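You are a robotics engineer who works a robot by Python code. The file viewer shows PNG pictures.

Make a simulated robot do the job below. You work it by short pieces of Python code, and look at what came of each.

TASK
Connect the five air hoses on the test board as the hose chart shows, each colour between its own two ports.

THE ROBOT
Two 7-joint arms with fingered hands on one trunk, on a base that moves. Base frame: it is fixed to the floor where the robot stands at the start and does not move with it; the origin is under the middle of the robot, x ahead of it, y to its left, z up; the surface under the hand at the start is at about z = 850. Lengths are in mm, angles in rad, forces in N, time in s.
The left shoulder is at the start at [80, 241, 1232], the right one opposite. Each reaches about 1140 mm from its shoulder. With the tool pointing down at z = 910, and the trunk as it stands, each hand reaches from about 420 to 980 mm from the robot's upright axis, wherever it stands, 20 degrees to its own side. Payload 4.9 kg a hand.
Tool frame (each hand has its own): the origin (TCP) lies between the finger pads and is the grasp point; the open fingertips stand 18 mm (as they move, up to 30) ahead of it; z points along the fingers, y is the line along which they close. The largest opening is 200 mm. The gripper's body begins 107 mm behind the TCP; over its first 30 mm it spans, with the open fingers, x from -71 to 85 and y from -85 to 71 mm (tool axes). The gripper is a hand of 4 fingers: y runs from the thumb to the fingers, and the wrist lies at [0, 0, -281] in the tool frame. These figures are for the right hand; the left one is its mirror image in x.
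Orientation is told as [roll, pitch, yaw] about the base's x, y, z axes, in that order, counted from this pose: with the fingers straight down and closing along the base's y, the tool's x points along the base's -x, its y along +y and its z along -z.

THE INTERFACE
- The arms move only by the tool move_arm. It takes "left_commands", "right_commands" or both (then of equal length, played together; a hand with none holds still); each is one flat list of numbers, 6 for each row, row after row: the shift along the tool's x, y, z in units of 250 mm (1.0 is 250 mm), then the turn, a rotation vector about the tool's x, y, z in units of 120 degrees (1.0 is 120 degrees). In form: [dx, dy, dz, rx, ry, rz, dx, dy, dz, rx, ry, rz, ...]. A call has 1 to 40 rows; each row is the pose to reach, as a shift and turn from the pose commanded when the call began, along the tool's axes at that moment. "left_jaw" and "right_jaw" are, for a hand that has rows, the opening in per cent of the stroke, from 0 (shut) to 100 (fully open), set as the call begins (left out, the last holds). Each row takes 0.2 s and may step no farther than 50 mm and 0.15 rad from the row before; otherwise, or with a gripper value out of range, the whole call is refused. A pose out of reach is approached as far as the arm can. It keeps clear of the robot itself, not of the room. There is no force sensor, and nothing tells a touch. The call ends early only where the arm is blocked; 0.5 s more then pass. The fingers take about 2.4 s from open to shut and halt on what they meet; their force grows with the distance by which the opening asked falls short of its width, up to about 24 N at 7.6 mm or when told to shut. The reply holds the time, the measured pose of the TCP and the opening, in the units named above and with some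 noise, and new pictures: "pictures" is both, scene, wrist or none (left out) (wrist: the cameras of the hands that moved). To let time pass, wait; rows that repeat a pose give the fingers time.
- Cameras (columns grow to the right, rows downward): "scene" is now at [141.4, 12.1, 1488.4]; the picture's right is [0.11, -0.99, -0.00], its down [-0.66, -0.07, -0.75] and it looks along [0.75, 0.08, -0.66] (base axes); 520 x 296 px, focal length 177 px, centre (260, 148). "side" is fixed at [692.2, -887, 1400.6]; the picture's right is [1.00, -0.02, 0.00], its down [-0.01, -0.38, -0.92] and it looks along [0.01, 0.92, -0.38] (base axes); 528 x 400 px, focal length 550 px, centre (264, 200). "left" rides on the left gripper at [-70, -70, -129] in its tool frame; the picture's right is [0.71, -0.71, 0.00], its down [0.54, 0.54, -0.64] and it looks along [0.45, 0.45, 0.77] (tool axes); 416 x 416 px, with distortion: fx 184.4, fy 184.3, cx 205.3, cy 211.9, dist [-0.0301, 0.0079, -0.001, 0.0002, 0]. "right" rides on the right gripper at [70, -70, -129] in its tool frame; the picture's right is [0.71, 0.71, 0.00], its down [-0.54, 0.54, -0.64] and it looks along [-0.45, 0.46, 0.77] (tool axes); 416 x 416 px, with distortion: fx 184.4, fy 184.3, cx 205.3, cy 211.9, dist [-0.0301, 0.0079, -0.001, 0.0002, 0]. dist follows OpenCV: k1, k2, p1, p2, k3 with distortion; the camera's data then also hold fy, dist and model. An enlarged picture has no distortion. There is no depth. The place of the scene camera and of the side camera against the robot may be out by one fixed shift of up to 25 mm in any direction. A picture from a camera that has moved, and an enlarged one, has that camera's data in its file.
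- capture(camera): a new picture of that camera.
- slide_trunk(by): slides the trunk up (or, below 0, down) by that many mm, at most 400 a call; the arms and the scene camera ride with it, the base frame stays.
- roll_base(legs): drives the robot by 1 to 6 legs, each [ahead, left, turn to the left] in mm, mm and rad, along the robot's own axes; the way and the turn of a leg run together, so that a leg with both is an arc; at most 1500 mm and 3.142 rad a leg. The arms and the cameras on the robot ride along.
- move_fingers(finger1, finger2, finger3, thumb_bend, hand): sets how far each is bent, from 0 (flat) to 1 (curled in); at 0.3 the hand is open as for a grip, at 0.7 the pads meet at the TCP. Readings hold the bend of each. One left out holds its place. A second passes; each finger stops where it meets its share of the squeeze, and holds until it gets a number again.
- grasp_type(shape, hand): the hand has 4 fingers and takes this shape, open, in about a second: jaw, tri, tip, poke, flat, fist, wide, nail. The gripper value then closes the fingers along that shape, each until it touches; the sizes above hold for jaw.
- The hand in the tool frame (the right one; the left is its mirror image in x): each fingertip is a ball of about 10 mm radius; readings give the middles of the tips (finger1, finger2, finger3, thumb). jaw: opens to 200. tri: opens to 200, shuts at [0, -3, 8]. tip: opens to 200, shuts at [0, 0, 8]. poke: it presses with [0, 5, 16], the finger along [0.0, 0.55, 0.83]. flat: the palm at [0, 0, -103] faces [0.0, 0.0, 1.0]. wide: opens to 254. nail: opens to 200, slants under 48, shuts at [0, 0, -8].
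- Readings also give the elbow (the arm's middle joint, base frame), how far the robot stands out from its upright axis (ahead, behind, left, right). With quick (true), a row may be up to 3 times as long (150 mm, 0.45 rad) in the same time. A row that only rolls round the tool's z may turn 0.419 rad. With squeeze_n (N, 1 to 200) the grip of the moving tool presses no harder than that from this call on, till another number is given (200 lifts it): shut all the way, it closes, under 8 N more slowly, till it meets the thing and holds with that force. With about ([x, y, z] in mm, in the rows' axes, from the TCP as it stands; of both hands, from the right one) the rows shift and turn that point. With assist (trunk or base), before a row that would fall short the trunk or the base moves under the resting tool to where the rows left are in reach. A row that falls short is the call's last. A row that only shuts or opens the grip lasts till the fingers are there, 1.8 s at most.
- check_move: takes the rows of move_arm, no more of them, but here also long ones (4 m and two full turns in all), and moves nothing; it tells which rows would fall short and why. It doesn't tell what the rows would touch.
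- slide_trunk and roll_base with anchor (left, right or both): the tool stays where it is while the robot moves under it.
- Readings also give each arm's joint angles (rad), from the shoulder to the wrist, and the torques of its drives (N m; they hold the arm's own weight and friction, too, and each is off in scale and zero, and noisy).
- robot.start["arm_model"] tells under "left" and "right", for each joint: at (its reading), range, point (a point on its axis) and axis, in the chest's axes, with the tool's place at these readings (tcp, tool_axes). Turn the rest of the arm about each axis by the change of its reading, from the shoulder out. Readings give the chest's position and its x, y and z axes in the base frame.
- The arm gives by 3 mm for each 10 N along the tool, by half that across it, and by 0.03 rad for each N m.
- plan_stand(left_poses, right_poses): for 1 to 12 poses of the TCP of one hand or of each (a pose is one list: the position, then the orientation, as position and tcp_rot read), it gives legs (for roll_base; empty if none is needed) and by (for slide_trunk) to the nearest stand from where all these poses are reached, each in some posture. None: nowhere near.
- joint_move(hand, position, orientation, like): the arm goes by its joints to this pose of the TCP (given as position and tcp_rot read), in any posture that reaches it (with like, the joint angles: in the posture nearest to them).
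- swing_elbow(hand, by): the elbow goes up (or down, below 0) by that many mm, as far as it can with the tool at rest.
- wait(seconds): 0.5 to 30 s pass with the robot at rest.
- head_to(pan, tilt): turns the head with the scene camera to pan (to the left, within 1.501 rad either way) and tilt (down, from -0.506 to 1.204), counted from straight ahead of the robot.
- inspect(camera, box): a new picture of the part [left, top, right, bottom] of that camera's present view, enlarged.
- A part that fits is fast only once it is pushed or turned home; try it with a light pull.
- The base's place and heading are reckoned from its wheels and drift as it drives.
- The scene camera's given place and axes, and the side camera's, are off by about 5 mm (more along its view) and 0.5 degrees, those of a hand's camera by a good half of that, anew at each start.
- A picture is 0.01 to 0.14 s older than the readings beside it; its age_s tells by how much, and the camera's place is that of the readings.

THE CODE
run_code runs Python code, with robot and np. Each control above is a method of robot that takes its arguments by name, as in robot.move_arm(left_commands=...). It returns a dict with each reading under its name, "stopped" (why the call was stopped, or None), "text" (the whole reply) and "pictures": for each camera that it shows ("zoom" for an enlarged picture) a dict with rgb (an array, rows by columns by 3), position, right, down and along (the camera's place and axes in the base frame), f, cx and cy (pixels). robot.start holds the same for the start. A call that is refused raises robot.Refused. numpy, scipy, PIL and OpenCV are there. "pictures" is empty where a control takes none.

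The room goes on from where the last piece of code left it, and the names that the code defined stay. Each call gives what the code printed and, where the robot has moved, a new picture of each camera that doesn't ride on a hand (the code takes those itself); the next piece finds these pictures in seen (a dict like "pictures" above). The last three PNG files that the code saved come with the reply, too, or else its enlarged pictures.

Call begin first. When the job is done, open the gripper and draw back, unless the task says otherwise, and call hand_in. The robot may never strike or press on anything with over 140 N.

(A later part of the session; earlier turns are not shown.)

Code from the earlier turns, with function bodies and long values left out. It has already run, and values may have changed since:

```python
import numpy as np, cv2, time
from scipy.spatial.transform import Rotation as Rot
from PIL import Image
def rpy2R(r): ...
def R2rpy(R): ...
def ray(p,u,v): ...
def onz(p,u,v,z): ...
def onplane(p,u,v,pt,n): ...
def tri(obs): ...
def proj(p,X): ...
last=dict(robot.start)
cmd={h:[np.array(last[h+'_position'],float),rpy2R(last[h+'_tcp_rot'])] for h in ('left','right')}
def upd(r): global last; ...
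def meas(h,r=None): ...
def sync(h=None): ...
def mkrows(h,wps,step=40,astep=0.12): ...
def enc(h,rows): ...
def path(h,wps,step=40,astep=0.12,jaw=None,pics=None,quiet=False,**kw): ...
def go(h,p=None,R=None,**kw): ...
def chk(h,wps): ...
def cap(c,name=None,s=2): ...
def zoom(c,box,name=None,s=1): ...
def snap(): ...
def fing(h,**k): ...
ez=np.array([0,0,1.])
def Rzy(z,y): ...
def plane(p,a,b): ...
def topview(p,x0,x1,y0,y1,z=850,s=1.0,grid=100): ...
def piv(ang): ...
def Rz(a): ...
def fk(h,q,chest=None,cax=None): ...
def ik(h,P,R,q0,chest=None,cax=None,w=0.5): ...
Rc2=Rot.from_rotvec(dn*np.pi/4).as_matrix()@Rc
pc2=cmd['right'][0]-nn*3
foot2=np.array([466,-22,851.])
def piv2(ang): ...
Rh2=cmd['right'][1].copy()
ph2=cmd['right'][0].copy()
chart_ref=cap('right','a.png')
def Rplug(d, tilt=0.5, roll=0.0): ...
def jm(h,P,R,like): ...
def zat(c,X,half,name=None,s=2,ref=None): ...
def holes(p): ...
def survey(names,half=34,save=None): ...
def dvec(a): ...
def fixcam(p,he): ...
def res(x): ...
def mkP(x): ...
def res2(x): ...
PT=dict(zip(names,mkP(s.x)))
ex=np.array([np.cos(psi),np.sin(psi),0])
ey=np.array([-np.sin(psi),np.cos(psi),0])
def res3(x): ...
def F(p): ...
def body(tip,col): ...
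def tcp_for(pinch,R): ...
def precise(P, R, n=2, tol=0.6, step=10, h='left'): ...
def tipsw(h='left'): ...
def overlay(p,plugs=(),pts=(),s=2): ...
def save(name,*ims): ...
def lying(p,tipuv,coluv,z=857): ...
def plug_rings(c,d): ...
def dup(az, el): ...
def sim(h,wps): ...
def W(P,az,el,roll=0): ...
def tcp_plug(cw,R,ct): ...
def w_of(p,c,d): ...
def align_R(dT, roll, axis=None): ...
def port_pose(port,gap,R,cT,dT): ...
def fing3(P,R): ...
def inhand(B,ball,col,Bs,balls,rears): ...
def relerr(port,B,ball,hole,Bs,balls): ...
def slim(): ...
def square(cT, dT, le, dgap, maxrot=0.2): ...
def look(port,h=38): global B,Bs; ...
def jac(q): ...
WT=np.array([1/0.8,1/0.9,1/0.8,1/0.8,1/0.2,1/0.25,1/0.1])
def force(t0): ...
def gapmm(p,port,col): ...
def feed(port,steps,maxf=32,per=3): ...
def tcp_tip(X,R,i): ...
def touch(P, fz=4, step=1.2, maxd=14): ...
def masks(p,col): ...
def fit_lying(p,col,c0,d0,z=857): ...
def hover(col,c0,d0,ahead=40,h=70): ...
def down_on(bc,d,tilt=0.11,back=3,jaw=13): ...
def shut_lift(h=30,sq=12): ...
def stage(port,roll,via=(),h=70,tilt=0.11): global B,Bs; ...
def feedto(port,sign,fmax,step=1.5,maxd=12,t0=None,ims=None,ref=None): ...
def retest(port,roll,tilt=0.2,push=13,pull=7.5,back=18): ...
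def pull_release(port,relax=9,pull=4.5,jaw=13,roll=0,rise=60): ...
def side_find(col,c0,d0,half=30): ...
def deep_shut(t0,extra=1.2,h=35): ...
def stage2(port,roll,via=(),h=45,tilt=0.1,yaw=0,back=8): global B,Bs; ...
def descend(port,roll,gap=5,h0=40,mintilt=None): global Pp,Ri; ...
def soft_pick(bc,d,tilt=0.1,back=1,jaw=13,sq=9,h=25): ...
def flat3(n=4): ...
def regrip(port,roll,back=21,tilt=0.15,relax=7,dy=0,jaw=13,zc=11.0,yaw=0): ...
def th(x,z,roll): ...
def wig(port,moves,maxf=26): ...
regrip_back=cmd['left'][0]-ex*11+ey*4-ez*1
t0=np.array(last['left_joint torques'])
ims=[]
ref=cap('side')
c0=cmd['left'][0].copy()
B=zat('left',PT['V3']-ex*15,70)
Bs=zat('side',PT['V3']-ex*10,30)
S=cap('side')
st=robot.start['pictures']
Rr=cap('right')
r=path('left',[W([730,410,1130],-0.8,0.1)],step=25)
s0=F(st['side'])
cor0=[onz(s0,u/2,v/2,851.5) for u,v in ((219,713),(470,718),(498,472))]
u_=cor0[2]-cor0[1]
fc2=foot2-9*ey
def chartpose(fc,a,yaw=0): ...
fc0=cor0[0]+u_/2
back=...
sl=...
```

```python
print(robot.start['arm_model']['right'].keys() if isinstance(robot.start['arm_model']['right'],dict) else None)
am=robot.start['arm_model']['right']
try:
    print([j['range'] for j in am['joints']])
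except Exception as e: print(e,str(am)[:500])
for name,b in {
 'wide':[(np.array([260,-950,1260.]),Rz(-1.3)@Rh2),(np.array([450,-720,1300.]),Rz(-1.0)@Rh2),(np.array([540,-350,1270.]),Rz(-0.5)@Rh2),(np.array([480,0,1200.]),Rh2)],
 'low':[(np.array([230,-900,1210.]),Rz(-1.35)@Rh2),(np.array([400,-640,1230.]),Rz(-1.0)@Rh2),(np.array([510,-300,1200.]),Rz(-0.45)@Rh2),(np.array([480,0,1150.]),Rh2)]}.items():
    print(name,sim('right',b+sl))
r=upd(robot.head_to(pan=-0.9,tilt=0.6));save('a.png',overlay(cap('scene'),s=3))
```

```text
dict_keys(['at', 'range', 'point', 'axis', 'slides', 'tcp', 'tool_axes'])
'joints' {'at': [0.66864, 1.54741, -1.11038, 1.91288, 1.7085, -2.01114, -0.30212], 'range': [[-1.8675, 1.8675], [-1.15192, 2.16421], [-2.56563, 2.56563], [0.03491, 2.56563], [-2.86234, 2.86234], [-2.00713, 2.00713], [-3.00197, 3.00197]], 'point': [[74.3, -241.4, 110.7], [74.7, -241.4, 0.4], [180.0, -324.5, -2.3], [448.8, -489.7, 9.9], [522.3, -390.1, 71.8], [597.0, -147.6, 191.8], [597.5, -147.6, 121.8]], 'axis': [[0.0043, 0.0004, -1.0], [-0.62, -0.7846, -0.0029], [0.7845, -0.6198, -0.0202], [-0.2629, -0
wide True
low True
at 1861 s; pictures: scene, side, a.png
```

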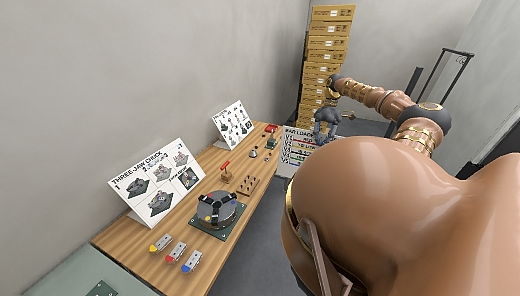

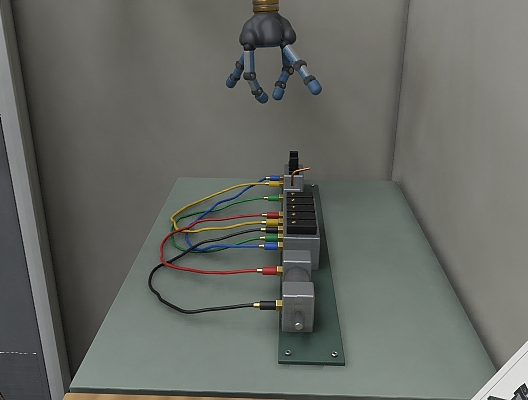

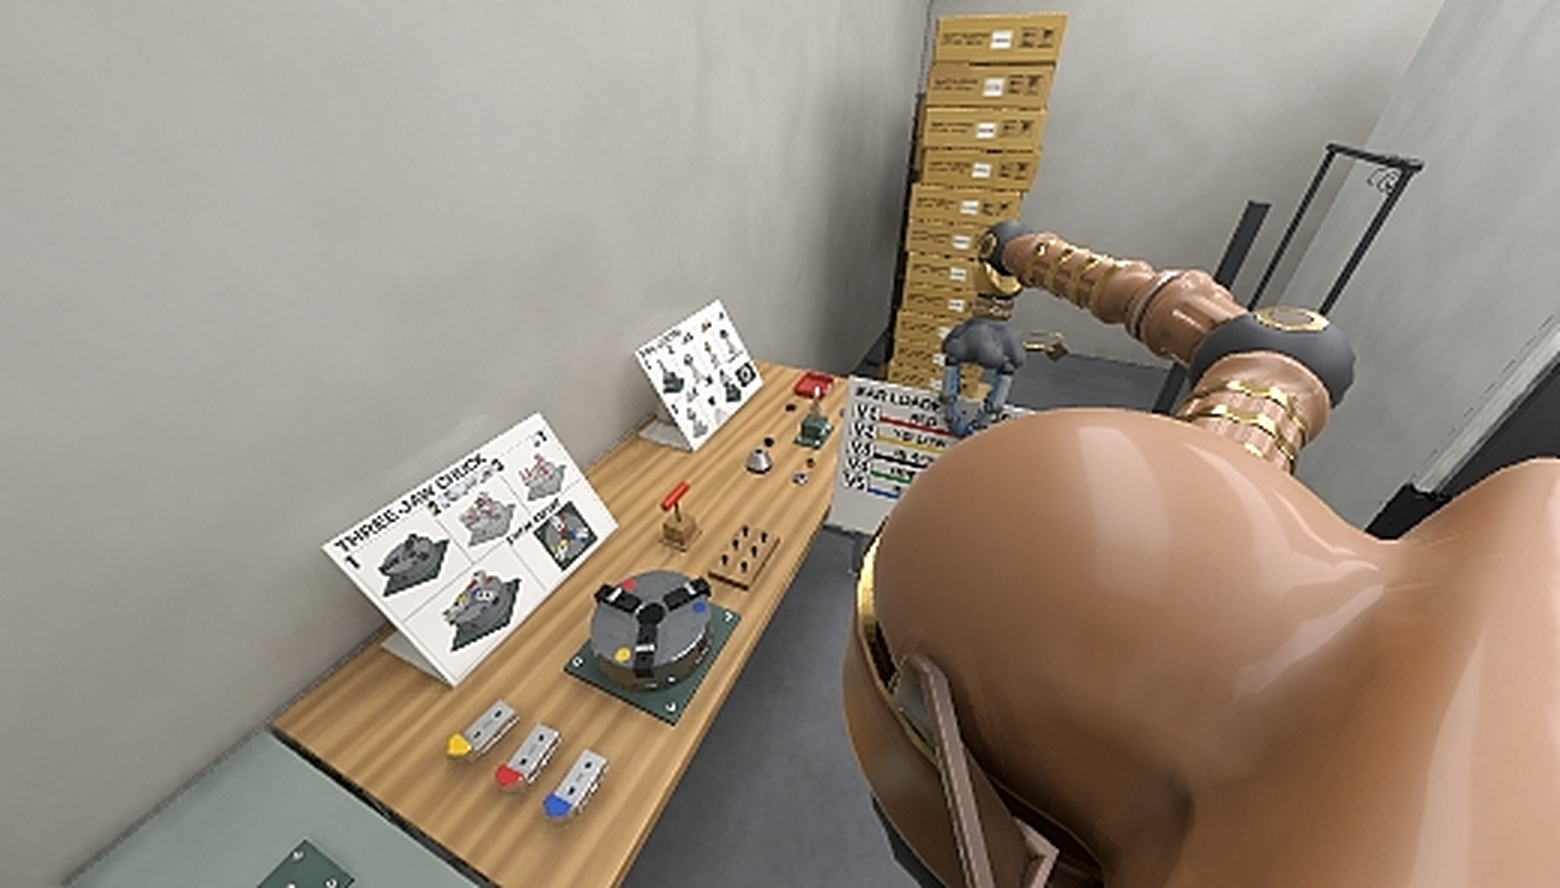

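```python
r=upd(robot.slide_trunk(by=70));sync('left');sync('right');print(r['chest position'],meas('right')[0],meas('left')[0])
b=[(np.array([260,-950,1330.]),Rz(-1.3)@Rh2),(np.array([450,-720,1365.]),Rz(-1.0)@Rh2),(np.array([540,-350,1330.]),Rz(-0.5)@Rh2),(np.array([490,0,1220.]),Rh2)]
if sim('right',b+sl):
    r=upd(robot.head_to(pan=-0.3,tilt=0.6))
    r=path('right',b[:3],step=22,astep=0.05);print(r['right_joint angles'],r['right_elbow'],r['right_fingertips'],r['chest position'])
    r=upd(robot.wait(seconds=0.5));save('a.png',overlay(cap('right')),overlay(chart_ref))
```

```text
[82.8, -73.2, 1497.2] [  125.7 -1003.5  1270.2] [ 730.   412.8 1199.9]
right at [ 539.9 -348.8 1329.3] rpy [0.192 0.185 0.249] err [-0.1  1.2 -0.7] 0.004 w 7.9 t 1873.2
[0.813, 1.824, -1.496, 2.032, 2.093, -1.546, -0.887] [314.3, -696.9, 1609.4] [[12.9, 0.6, 7.9], [0.6, 9.9, 6.9], [-8.8, -1.2, 8.2], [-0.1, -10.0, 4.9]] [86.0, -71.0, 1494.4]
at 1874 s; pictures: scene, side, a.png
```

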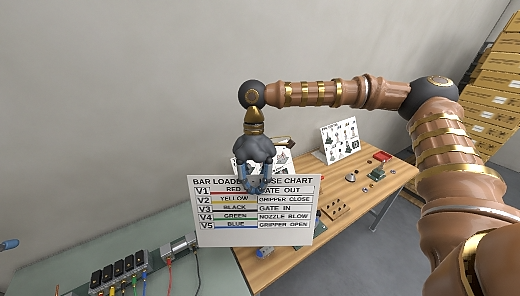

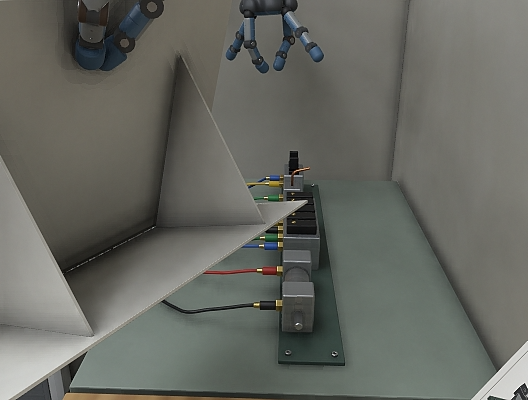

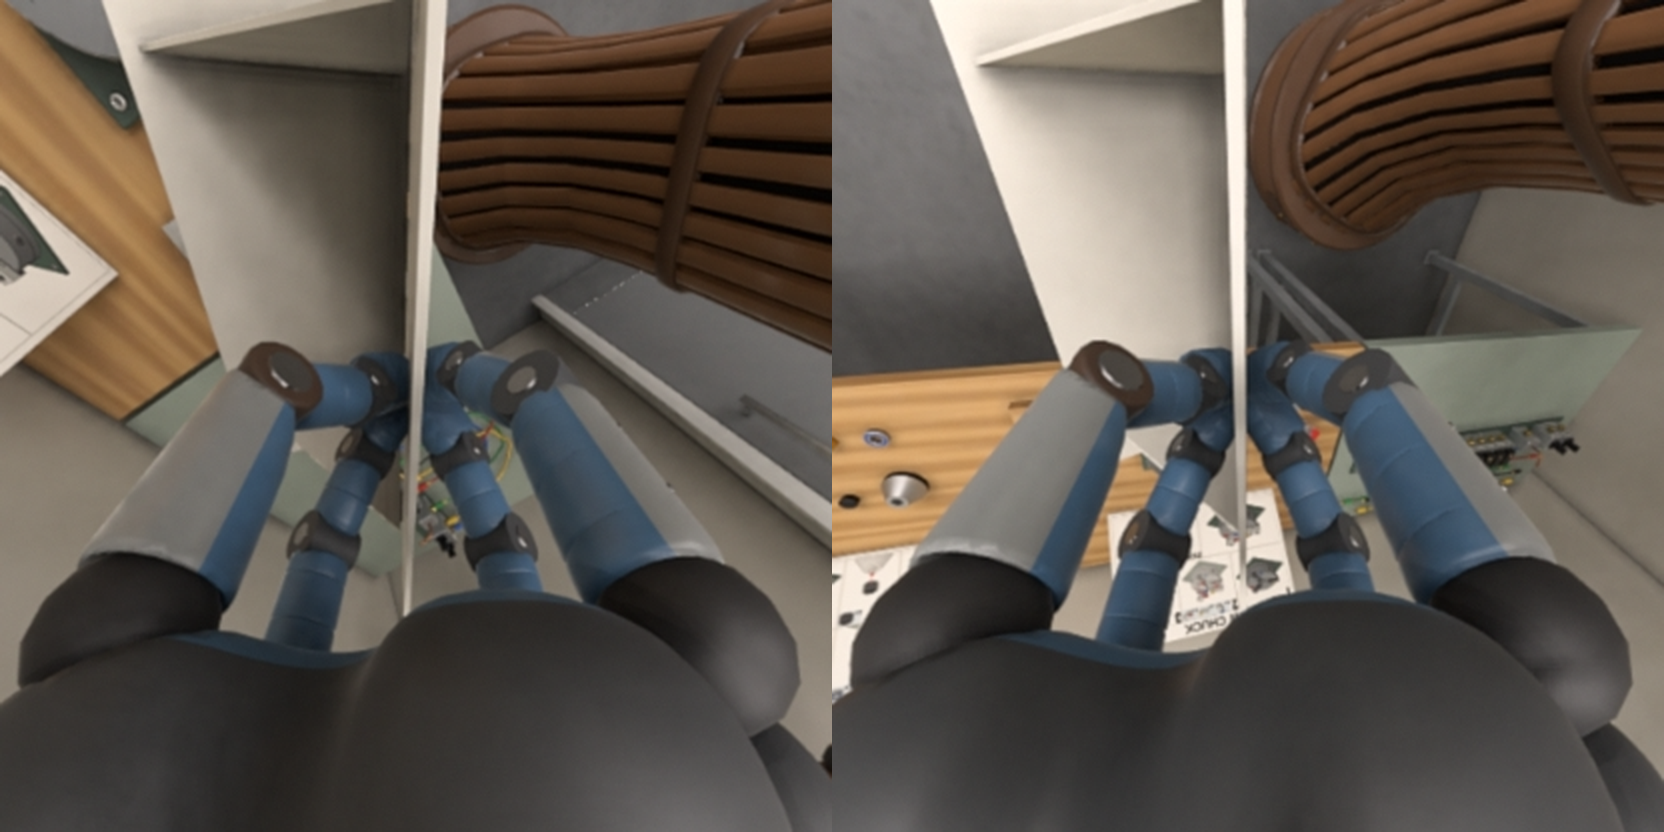

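```python
Rr=cap('right');q=F(Rr);ax=np.array(last['robot x, y, heading'][:2])
for u,v in ((560,256),(665,282),(750,318),(825,348),(700,25),(820,2)):
    o,dd=ray(q,u/2,v/2);t=((ax-o[:2])@dd[:2])/(dd[:2]@dd[:2]);X=o+t*dd;print((u,v),np.round(X,0),'r',round(np.linalg.norm(X[:2]-ax)))
r=upd(robot.head_to(pan=0.3,tilt=0.7))
r=path('right',[b[3],(np.array([490,10,1170.]),Rh2)],step=20,astep=0.05);r=upd(robot.wait(seconds=0.5));print(r['right_joint angles'],r['right_elbow'],r['right_fingertips'])
CW,CD=417,190
def chart_pts(P,R):
    loc=[(0,-CW/2,0),(CD,-CW/2,0),(CD,CW/2,0),(0,CW/2,0)]
    return [P+R@(Rc2.T@(fc2+ex*a_+ey*b_+ez*c_-pc2)) for a_,b_,c_ in loc]
S=cap('side');L=cap('left');cp=chart_pts(*meas('right'));print(np.round(cp,1))
save('a.png',overlay(S,[],cp,s=3));save('b.png',overlay(L,[],cp),overlay(cap('right')))
```

```text
(560, 256) [194.  10. 746.] r 140
(665, 282) [163.  -4. 997.] r 106
(750, 318) [ 161.   -5. 1138.] r 104
(825, 348) [ 159.   -6. 1224.] r 102
(700, 25) [   8. -250.  888.] r 194
(820, 2) [   8. -245. 1028.] r 189
right at [ 488.6    9.2 1169.1] rpy [0.187 0.184 0.741] err [-1.4 -0.8 -0.9] 0.005 w 7.5 t 1880.7
[-0.03, 1.663, -1.758, 1.883, 1.868, -1.346, -0.749] [527.1, -405.6, 1526.3] [[12.9, 0.6, 7.9], [0.6, 9.9, 6.9], [-8.8, -1.2, 8.2], [-0.1, -10.0, 4.9]]
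[[ 409.7 -205.3  915.5]
 [ 593.3 -217.1  963. ]
 [ 619.9  199.1  962.9]
 [ 436.3  210.8  915.4]]
at 1881 s; pictures: scene, side, a.png, b.png
```

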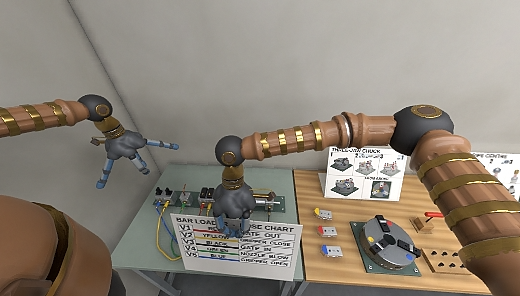

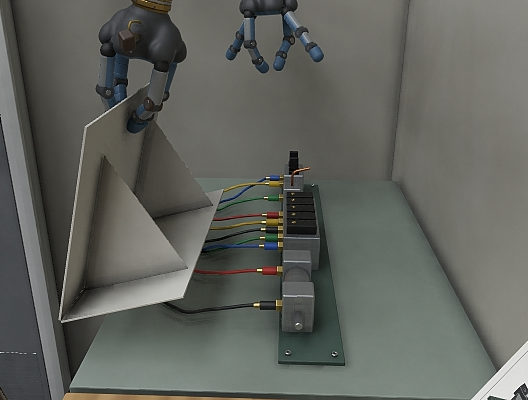

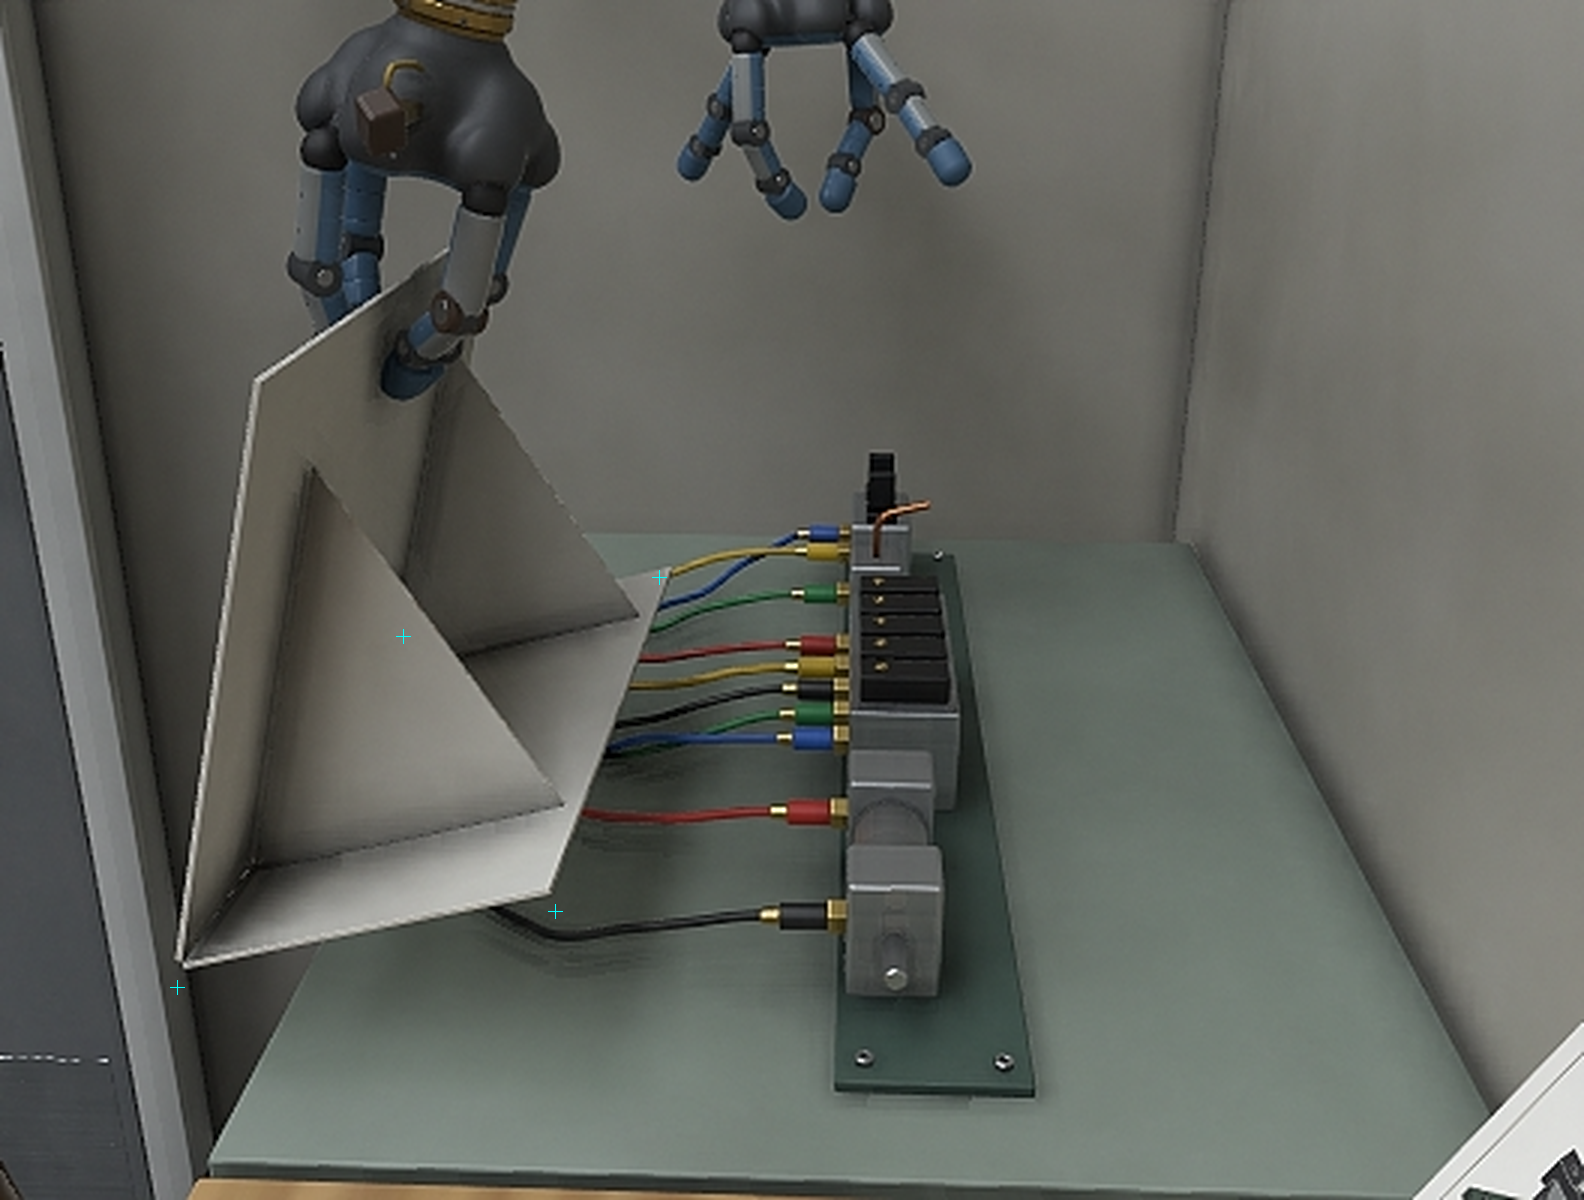

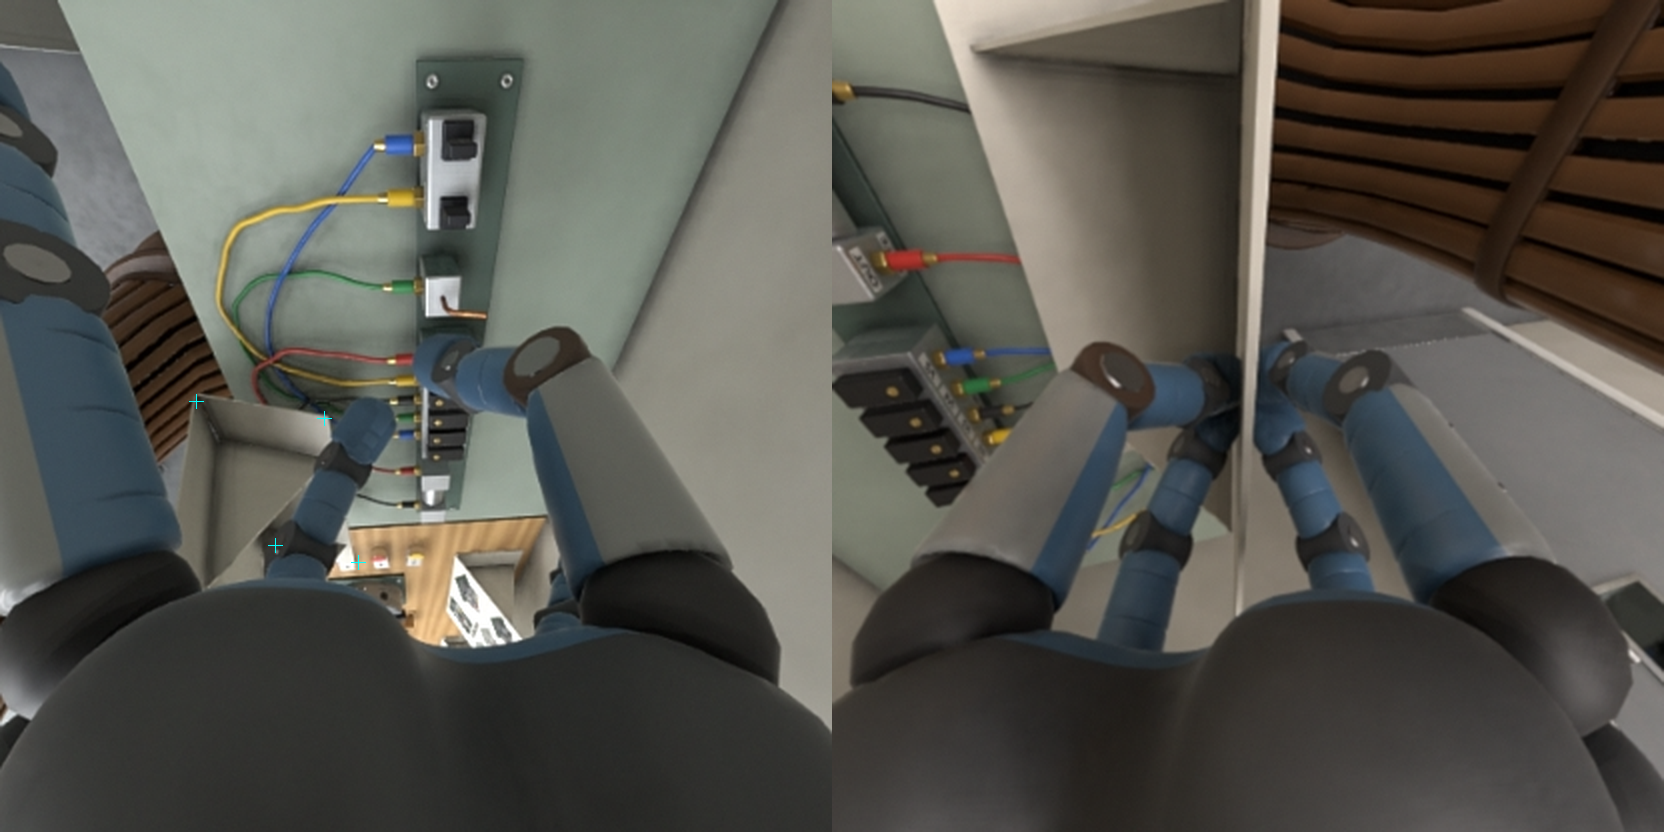

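```python
p_,R_=chartpose(fc0-ex*110+ez*55-ey*10,0.0)
if sim('right',[(p_,R_)]):
    r=go('right',p_,R_,step=8,astep=0.025);r=upd(robot.wait(seconds=1));print(r['right_joint angles'],r['right_fingertips'])
    S=cap('side');L=cap('left');cp=chart_pts(*meas('right'));print(np.round(cp,1));Pm,Rm=meas('right')
    save('a.png',overlay(S,[],cp,s=3));save('b.png',overlay(L,[],cp),overlay(cap('right')))
```

```text
right at [ 495.6   21.  1132.7] rpy [0.371 0.357 0.794] err [-0.681 -0.021 -2.022] 0.009 w 7.6 t 1883.7
[-0.072, 1.518, -1.763, 1.646, 2.019, -1.445, -0.951] [[12.9, 0.6, 7.9], [0.6, 9.9, 6.9], [-8.8, -1.2, 8.2], [-0.1, -10.0, 4.9]]
[[ 355.4 -189.6  904.6]
 [ 545.  -201.1  903.9]
 [ 570.2  215.1  905. ]
 [ 380.6  226.6  905.6]]
at 1885 s; pictures: scene, side, a.png, b.png
```

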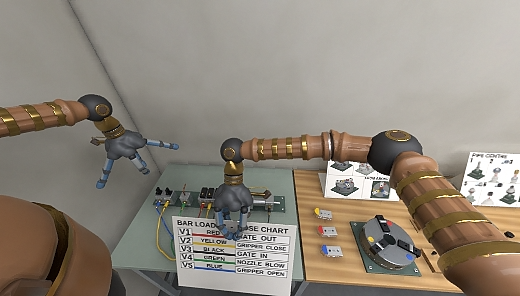

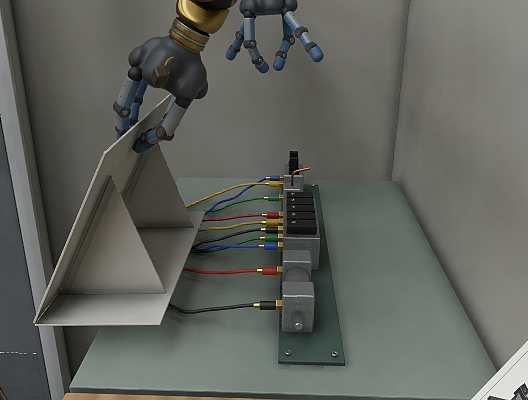

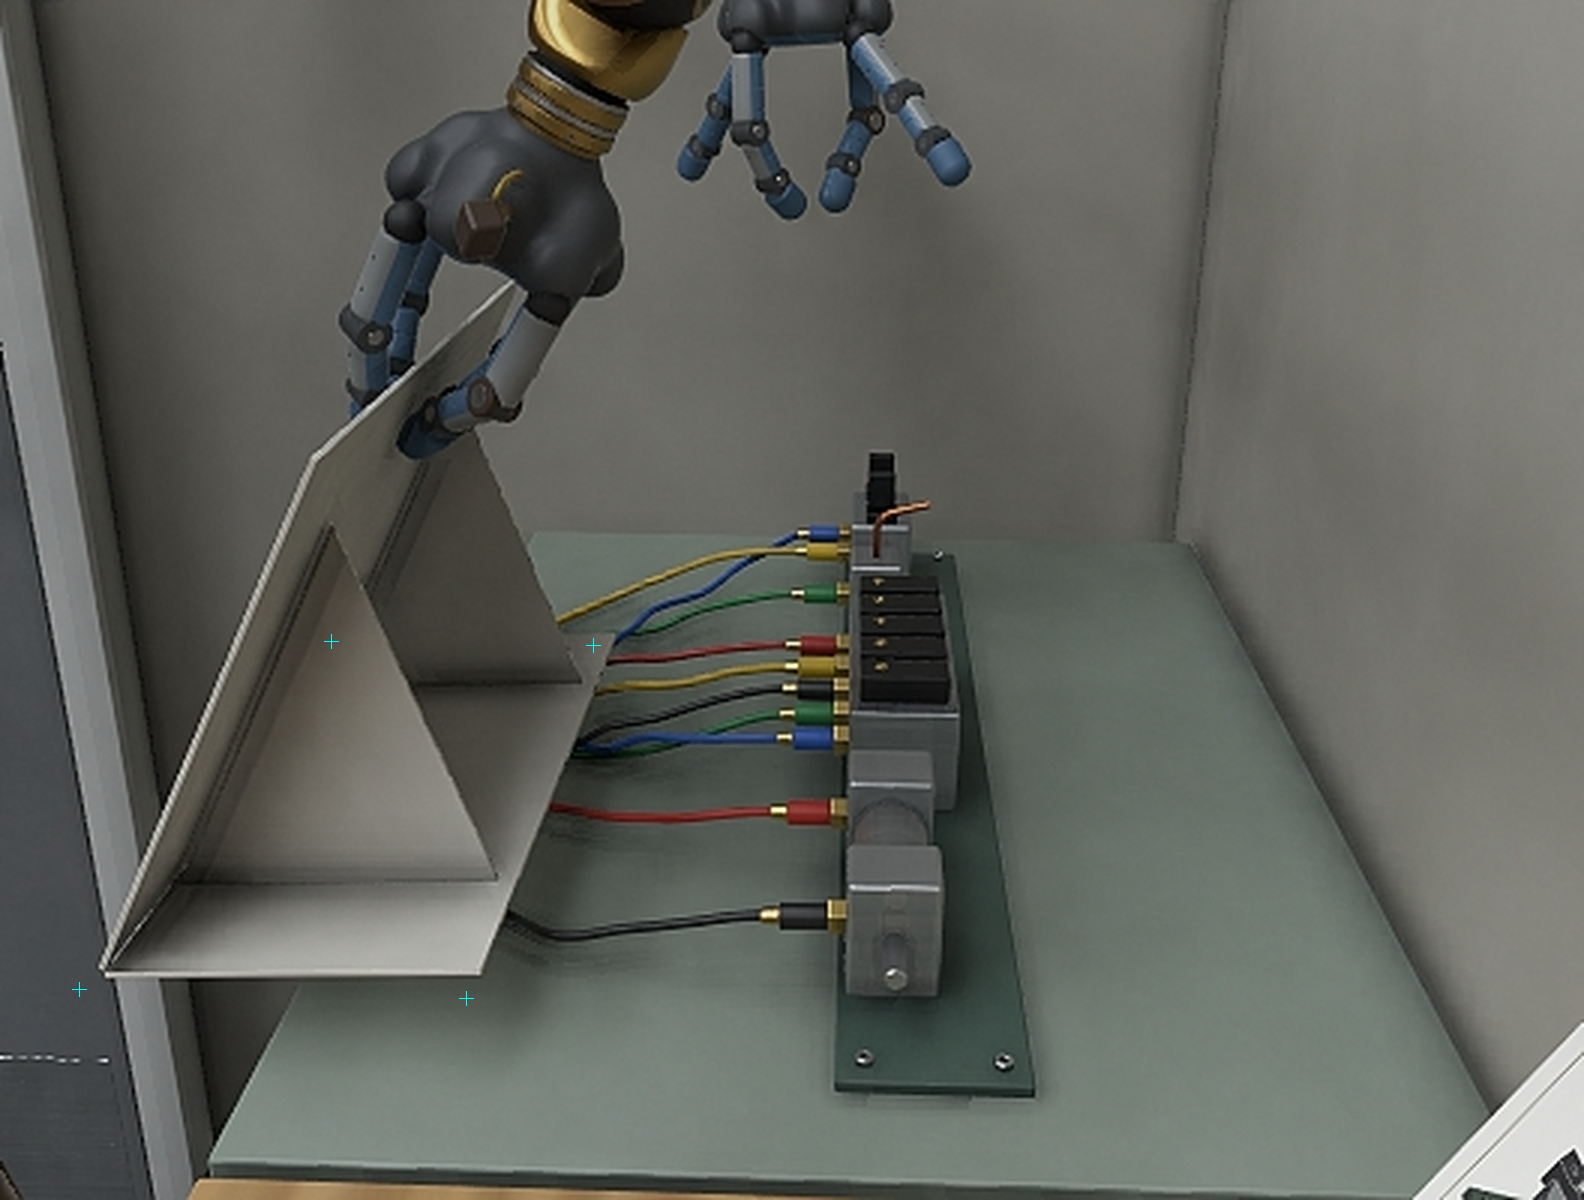

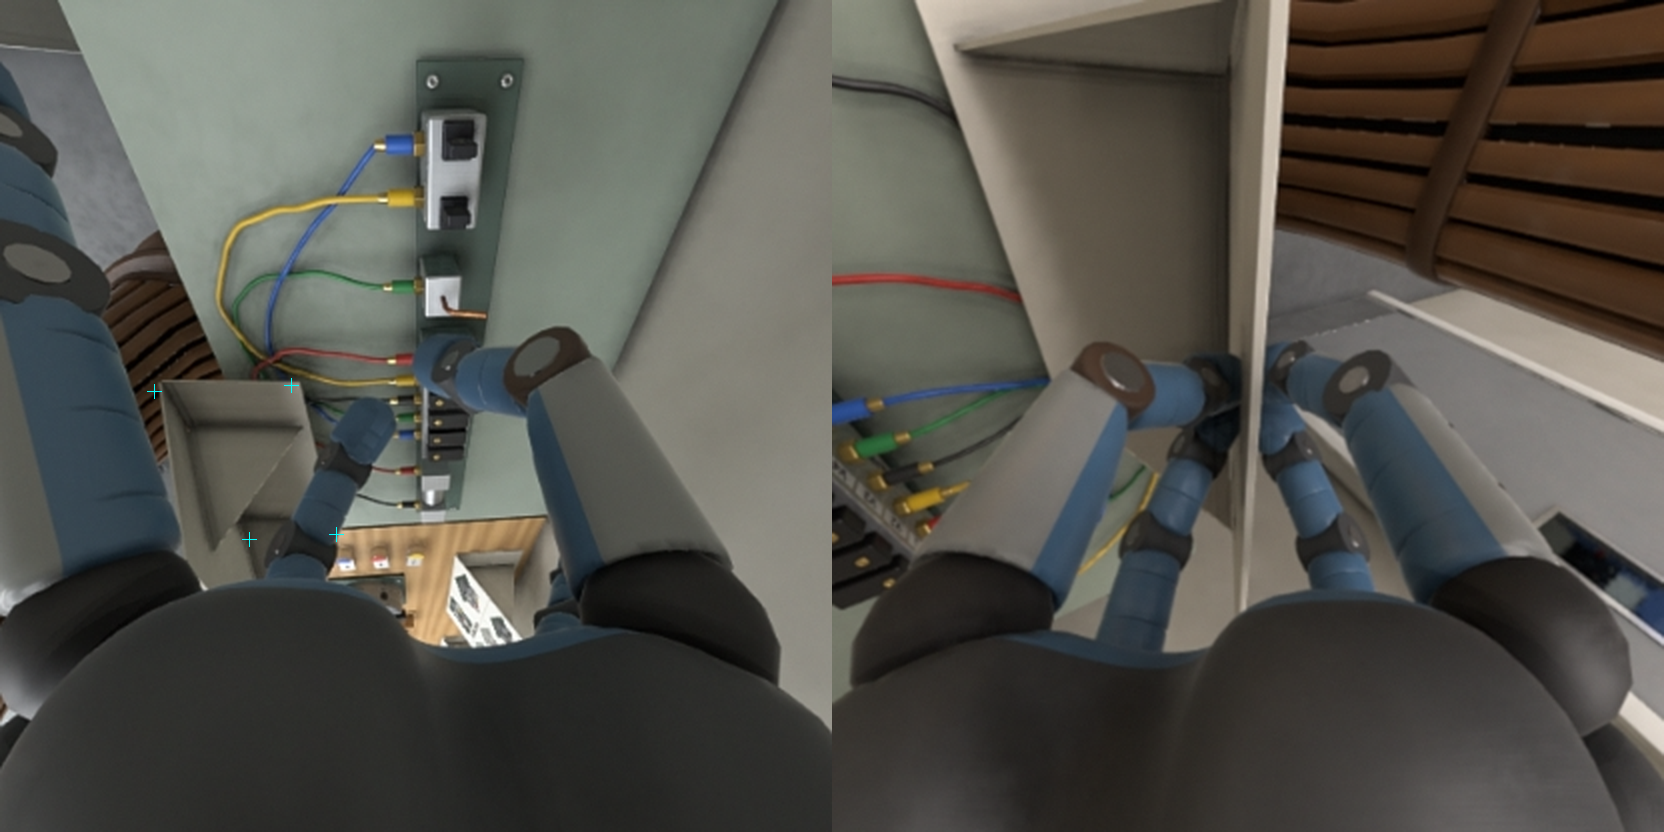

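```python
from scipy.optimize import least_squares
def cpts(x,dims):
    Wd,D,tx,tz=dims;Rm_=Rot.from_rotvec(x[3:6]).as_matrix()
    L_={'nf':(0,-Wd/2,0),'nb':(D,-Wd/2,0),'fb':(D,Wd/2,0),'ff':(0,Wd/2,0),'fbt':(D,Wd/2,3),'fft':(1.5,Wd/2,3),'nt':(tx,-Wd/2,tz),'ft':(tx,Wd/2,tz)}
    return {k:x[:3]+Rm_@np.array(v) for k,v in L_.items()}
obs=[(F(S),'nf',106/3,974/3,1),(F(S),'nb',481/3,975/3,1),(F(S),'fbt',614/3,634/3,1),(F(S),'nt',315/3,458/3,1),(F(S),'ft',515/3,283/3,0.3),(F(L),'fft',161/2,381/2,1),(F(L),'fbt',299/2,381/2,1)]
obs0=[(s0,'nf',219/2,714/2,1),(s0,'nb',470/2,719/2,1),(s0,'fbt',498/2,472/2,1),(s0,'ft',456/2,240/2,1)]
def res(z):
    x=z[:6];dims=z[6:10];x0=np.array([z[10],z[11],850,0,0,z[12]]);o=[]
    for X,ob in ((cpts(x,dims),obs),(cpts(x0,dims),obs0)):
        for q,k,u,v,w in ob: o+=list((proj(q,X[k])[0]-[u,v])*w)
    return np.array(o)
sol=least_squares(res,np.r_[375,25,905,0,0,-0.06,420,190,155,267,480,20,-0.06]);z=sol.x;print(np.round(z,3),np.round(sol.fun,1))
dims=z[6:10];X0=np.array([z[10],z[11],850,0,0,z[12]]);xc=z[:6]
print({k:np.round(v,1).tolist() for k,v in cpts(xc,dims).items()})
print('orig',{k:np.round(v,1).tolist() for k,v in cpts(X0,dims).items()})
```

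```text
[378.581  32.958 899.162  -0.01   -0.046  -0.082 413.085 189.958 148.892 263.27  480.385  19.931  -0.052] [-0.2  0.2 -0.1 -0.8 -0.1  0.2  0.2  0.5  0.3 -0.8  0.5  0.  -0.2 -0.  -0.1  0.2 -0.  -0.1  0.5 -0.1 -0.3 -0.5]
{'nf': [361.7, -172.9, 900.7], 'nb': [550.8, -188.4, 909.6], 'fb': [584.6, 223.3, 906.4], 'ff': [395.5, 238.8, 897.6], 'fbt': [584.5, 223.4, 909.4], 'fft': [396.9, 238.7, 900.7], 'nt': [497.8, -182.0, 1170.7], 'ft': [531.7, 229.7, 1167.5]}
orig {'nf': [469.7, -186.3, 850.0], 'nb': [659.4, -196.2, 850.0], 'fb': [680.8, 216.3, 850.0], 'ff': [491.1, 226.2, 850.0], 'fbt': [680.8, 216.3, 853.0], 'fft': [492.6, 226.1, 853.0], 'nt': [618.3, -194.1, 1113.3], 'ft': [639.8, 218.5, 1113.3]}
at 1885 s; pictures: none, as the robot has not moved
```

```python
print(WT)
Rch=Rot.from_rotvec(xc[3:6]).as_matrix();Tp=Rch.T@(Pm-xc[:3]);TR=Rch.T@Rm
D_=dims[1]
def toolfor(bc,pitch=0,yaw=-0.052,roll=0):
    # bc: middle of the base's rear edge (bottom); pitch>0: rear edge lower than the foot
    Rc_=Rz(yaw)@Rot.from_euler('y',pitch).as_matrix()@Rot.from_euler('x',roll).as_matrix()
    fc=np.array(bc,float)-Rc_@np.array([D_,0,0]);return fc+Rc_@Tp,Rc_@TR
wp=[toolfor([500,22,905],0.0),toolfor([474,24,890],0.025),toolfor([474,24,864],0.025)]
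if sim('right',wp+[toolfor([560,20,851],0.025),toolfor([655,10,850],0.0)]):
    r=path('right',wp,step=8,astep=0.02);r=upd(robot.wait(seconds=1));print(r['right_joint angles'],r['right_fingertips'])
    Pm2,Rm2=meas('right');Rp=Rm2@TR.T;xp=np.r_[Pm2-Rp@Tp,Rot.from_matrix(Rp).as_rotvec()];cp=cpts(xp,dims);print({k:np.round(v,1).tolist() for k,v in cp.items()})
    S=zoom('side',[0,100,270,400]);L=zat('left',cp['fb']-ex*60,70)
    save('a.png',overlay(S,[],list(cp.values()),s=3));save('b.png',overlay(L,[],list(cp.values())),overlay(cap('right')))
```

```text
[ 1.25   1.111  1.25   1.25   5.     4.    10.   ]
right at [ 415.5   22.3 1092.1] rpy [0.45  0.398 0.85 ] err [-2.202 -0.187 -1.364] 0.003 w 7.6 t 1888.4
[-0.063, 1.44, -1.822, 1.77, 1.99, -1.365, -0.89] [[12.9, 0.6, 7.9], [0.6, 9.9, 6.9], [-9.6, -1.5, 7.6], [-0.1, -10.0, 4.9]]
{'nf': [270.8, -173.1, 868.5], 'nb': [460.4, -183.2, 863.4], 'fb': [482.5, 229.3, 862.4], 'ff': [292.9, 239.4, 867.5], 'fbt': [482.6, 229.3, 865.4], 'fft': [294.5, 239.4, 870.5], 'nt': [426.5, -180.8, 1127.7], 'ft': [448.6, 231.7, 1126.7]}
at 1889 s; pictures: scene, side, a.png, b.png
```

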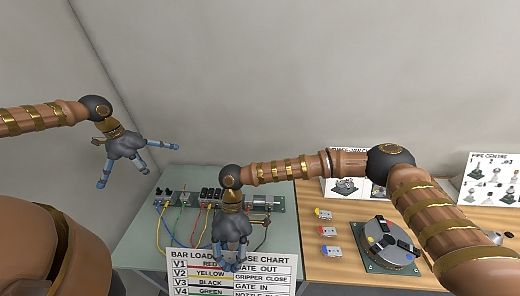

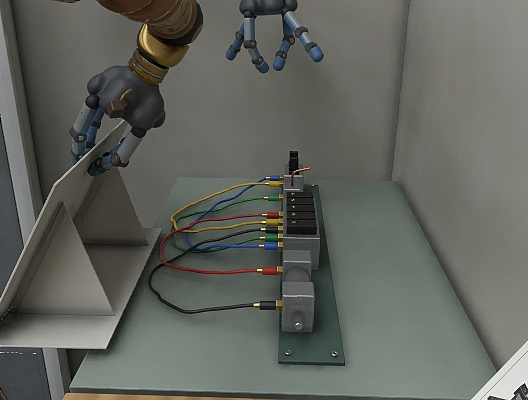

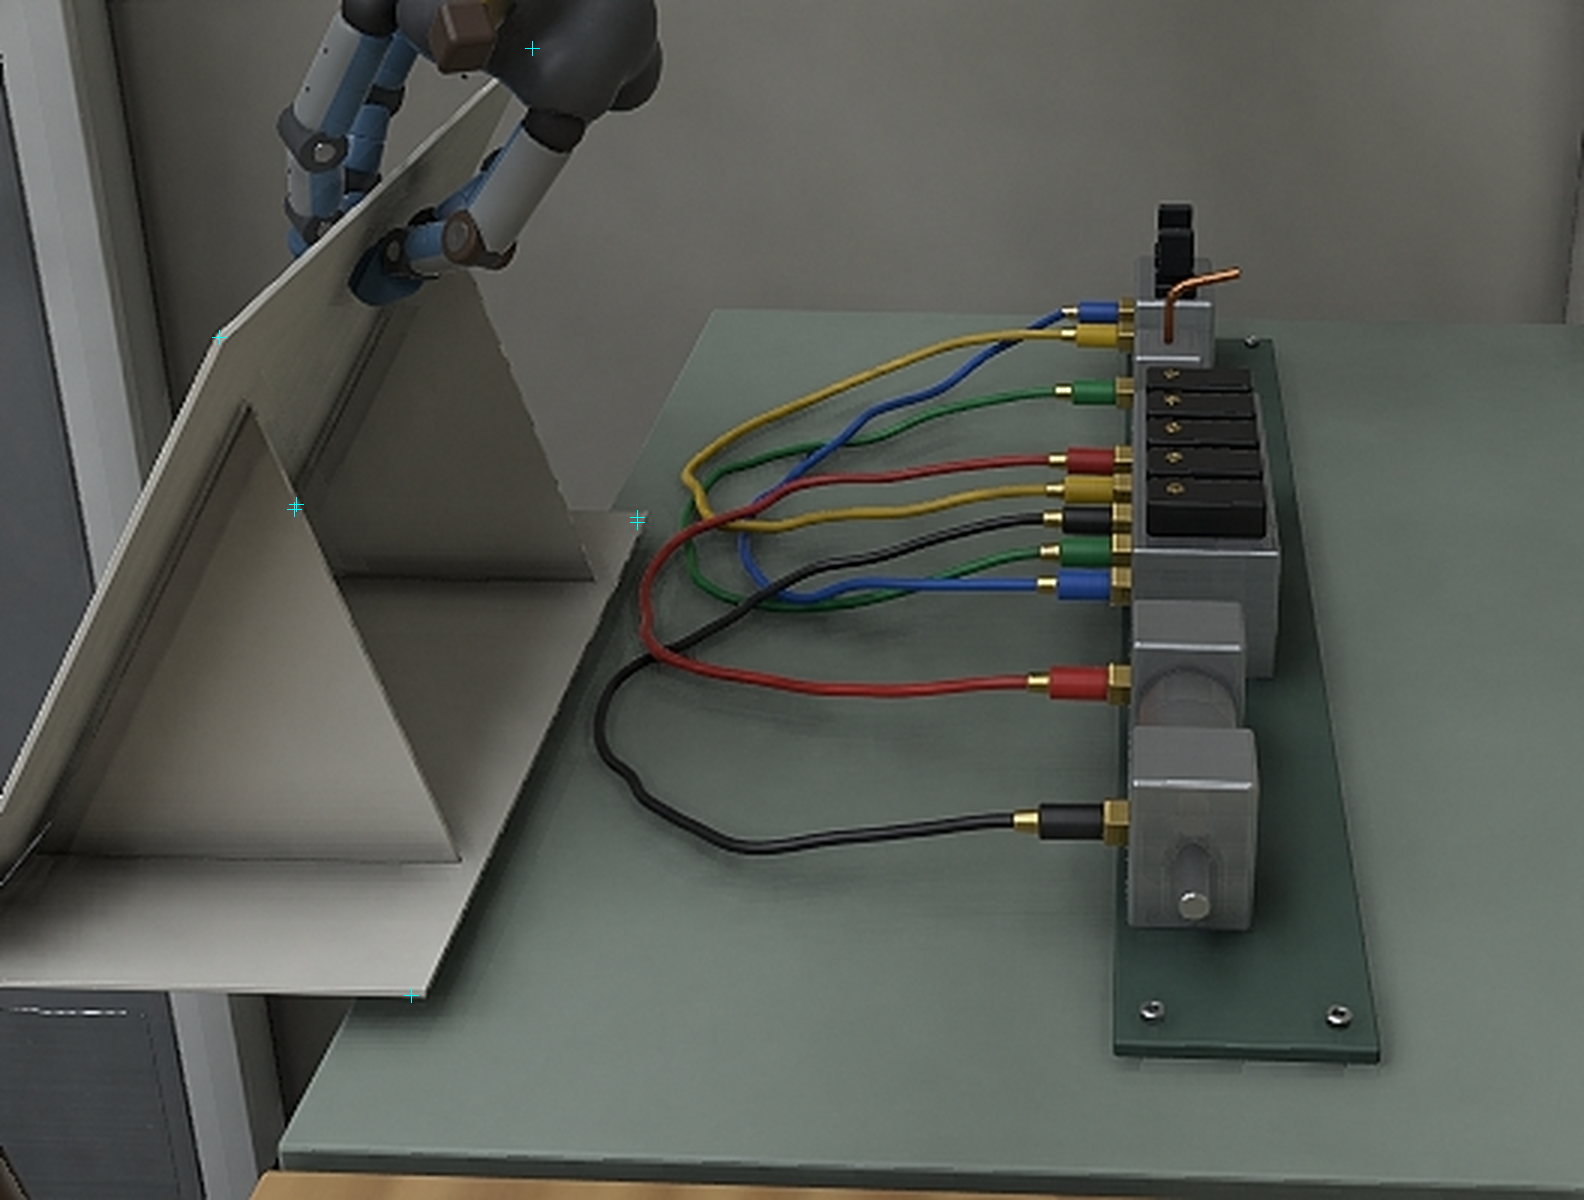

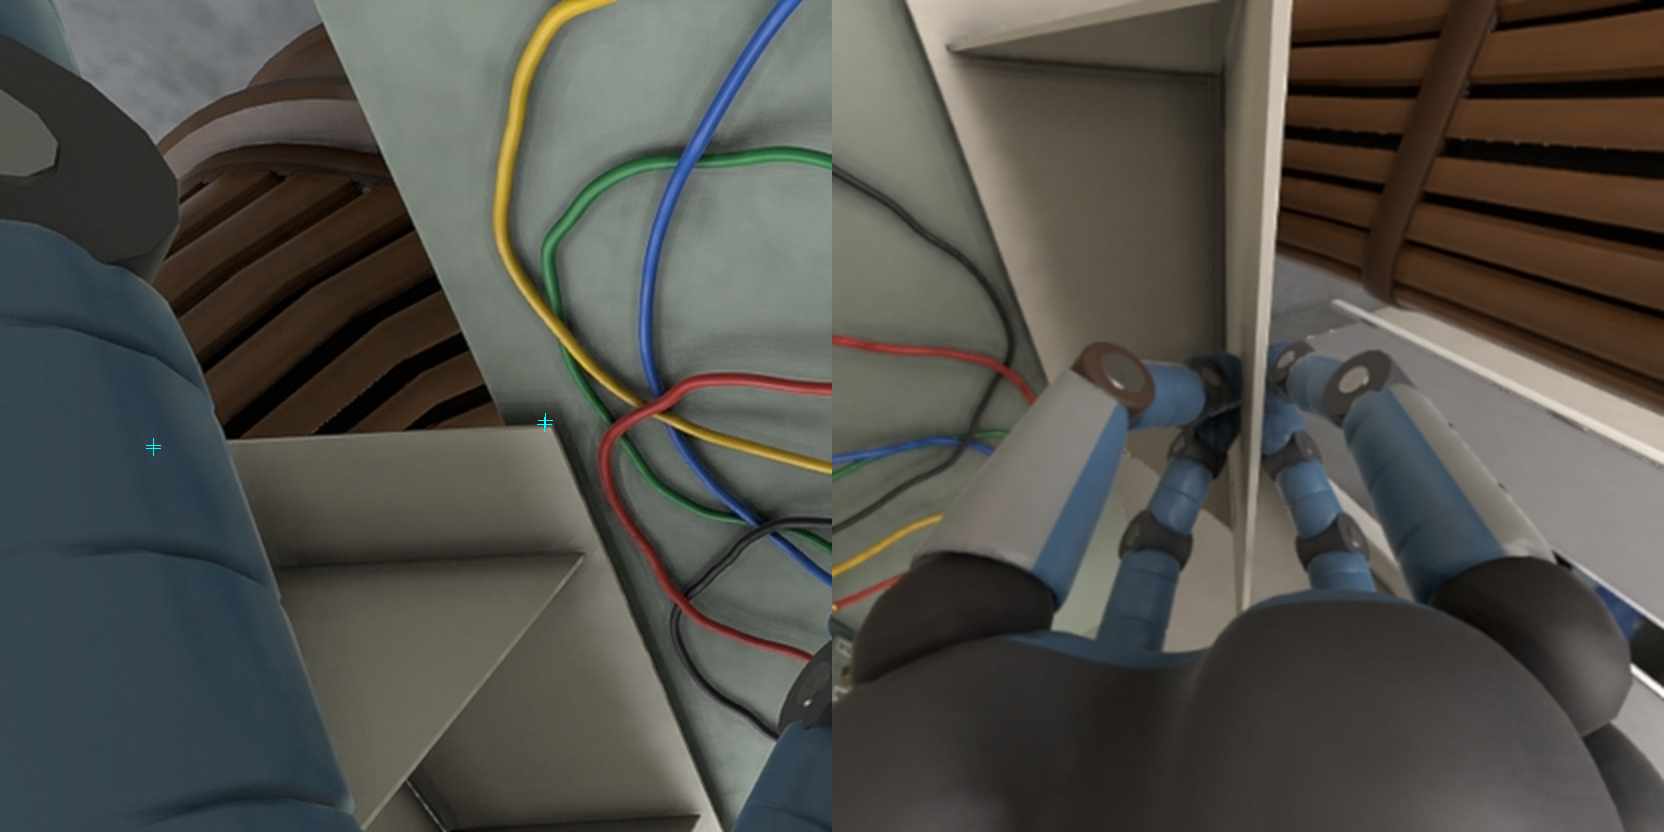

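```python
def jac_r(q):
    P,R,pts=fk('right',q);J=np.zeros((3,7))
    for i in range(7):
        dq=np.array(q,float);dq[i]+=1e-4;J[:,i]=(fk('right',dq)[0]-P)/1e-4
    return J/1000
def force_r(t0):
    J=jac_r(last['right_joint angles']);dt=np.array(last['right_joint torques'])-t0
    f=np.linalg.lstsq((J.T*WT[:,None]),dt*WT,rcond=None)[0];return np.array([f@ex,f@ey,f[2]])
r=go('right',*toolfor([470,24,864],0.04),step=4,astep=0.01,quiet=True)
r=go('right',*toolfor([470,24,860],0.04),step=4,quiet=True);r=upd(robot.wait(seconds=0.5));tr0=np.array(last['right_joint torques'])
ims=[];zt=None
for z_ in (857,855,853,851.5,850,848.5,847,845.5,844):
    r=go('right',*toolfor([470,24,z_],0.04),step=4,quiet=True);r=upd(robot.wait(seconds=0.5));f=force_r(tr0)
    Sz=zat('side',[470,-183,855],14);Sf=zat('side',[490,225,855],14)
    im=np.hstack([Sz['rgb'][100:300,150:400],Sf['rgb'][100:300,150:400]]).copy();cv2.putText(im,f'{z_} {f[2]:.1f}',(5,16),0,0.55,(255,255,0),1);ims.append(im)
    print(z_,np.round(f,1),np.round(meas('right')[0]-cmd['right'][0],1))
    if f[2]<-2.5: zt=z_;break
while len(ims)%3: ims.append(ims[0]*0)
Image.fromarray(np.vstack([np.hstack(ims[i:i+3]) for i in range(0,len(ims),3)])).save('a.png')
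save('b.png',overlay(cap('right')))
```

```text
857 [-0.1  0.4  1.1] [-2.2 -1.5 -2.2]
855 [-0.1 -0.4  0.3] [-0.7 -2.1 -1.7]
853 [-0.1 -0.3  0.9] [-2.1 -1.  -1. ]
851.5 [ 0.5 -0.1  1.9] [-1.2 -0.7 -0.5]
850 [-0.3 -0.2  0.7] [-1.8 -2.6 -1.3]
848.5 [-0.3 -0.5  0.4] [-0.9 -1.3 -2. ]
847 [ 0.7 -0.9 -1. ] [-1.1 -0.3 -0.4]
845.5 [ 2.  -0.6 -5. ] [-1.1 -0.3  0.6]
at 1901 s; pictures: scene, side, a.png, b.png
```

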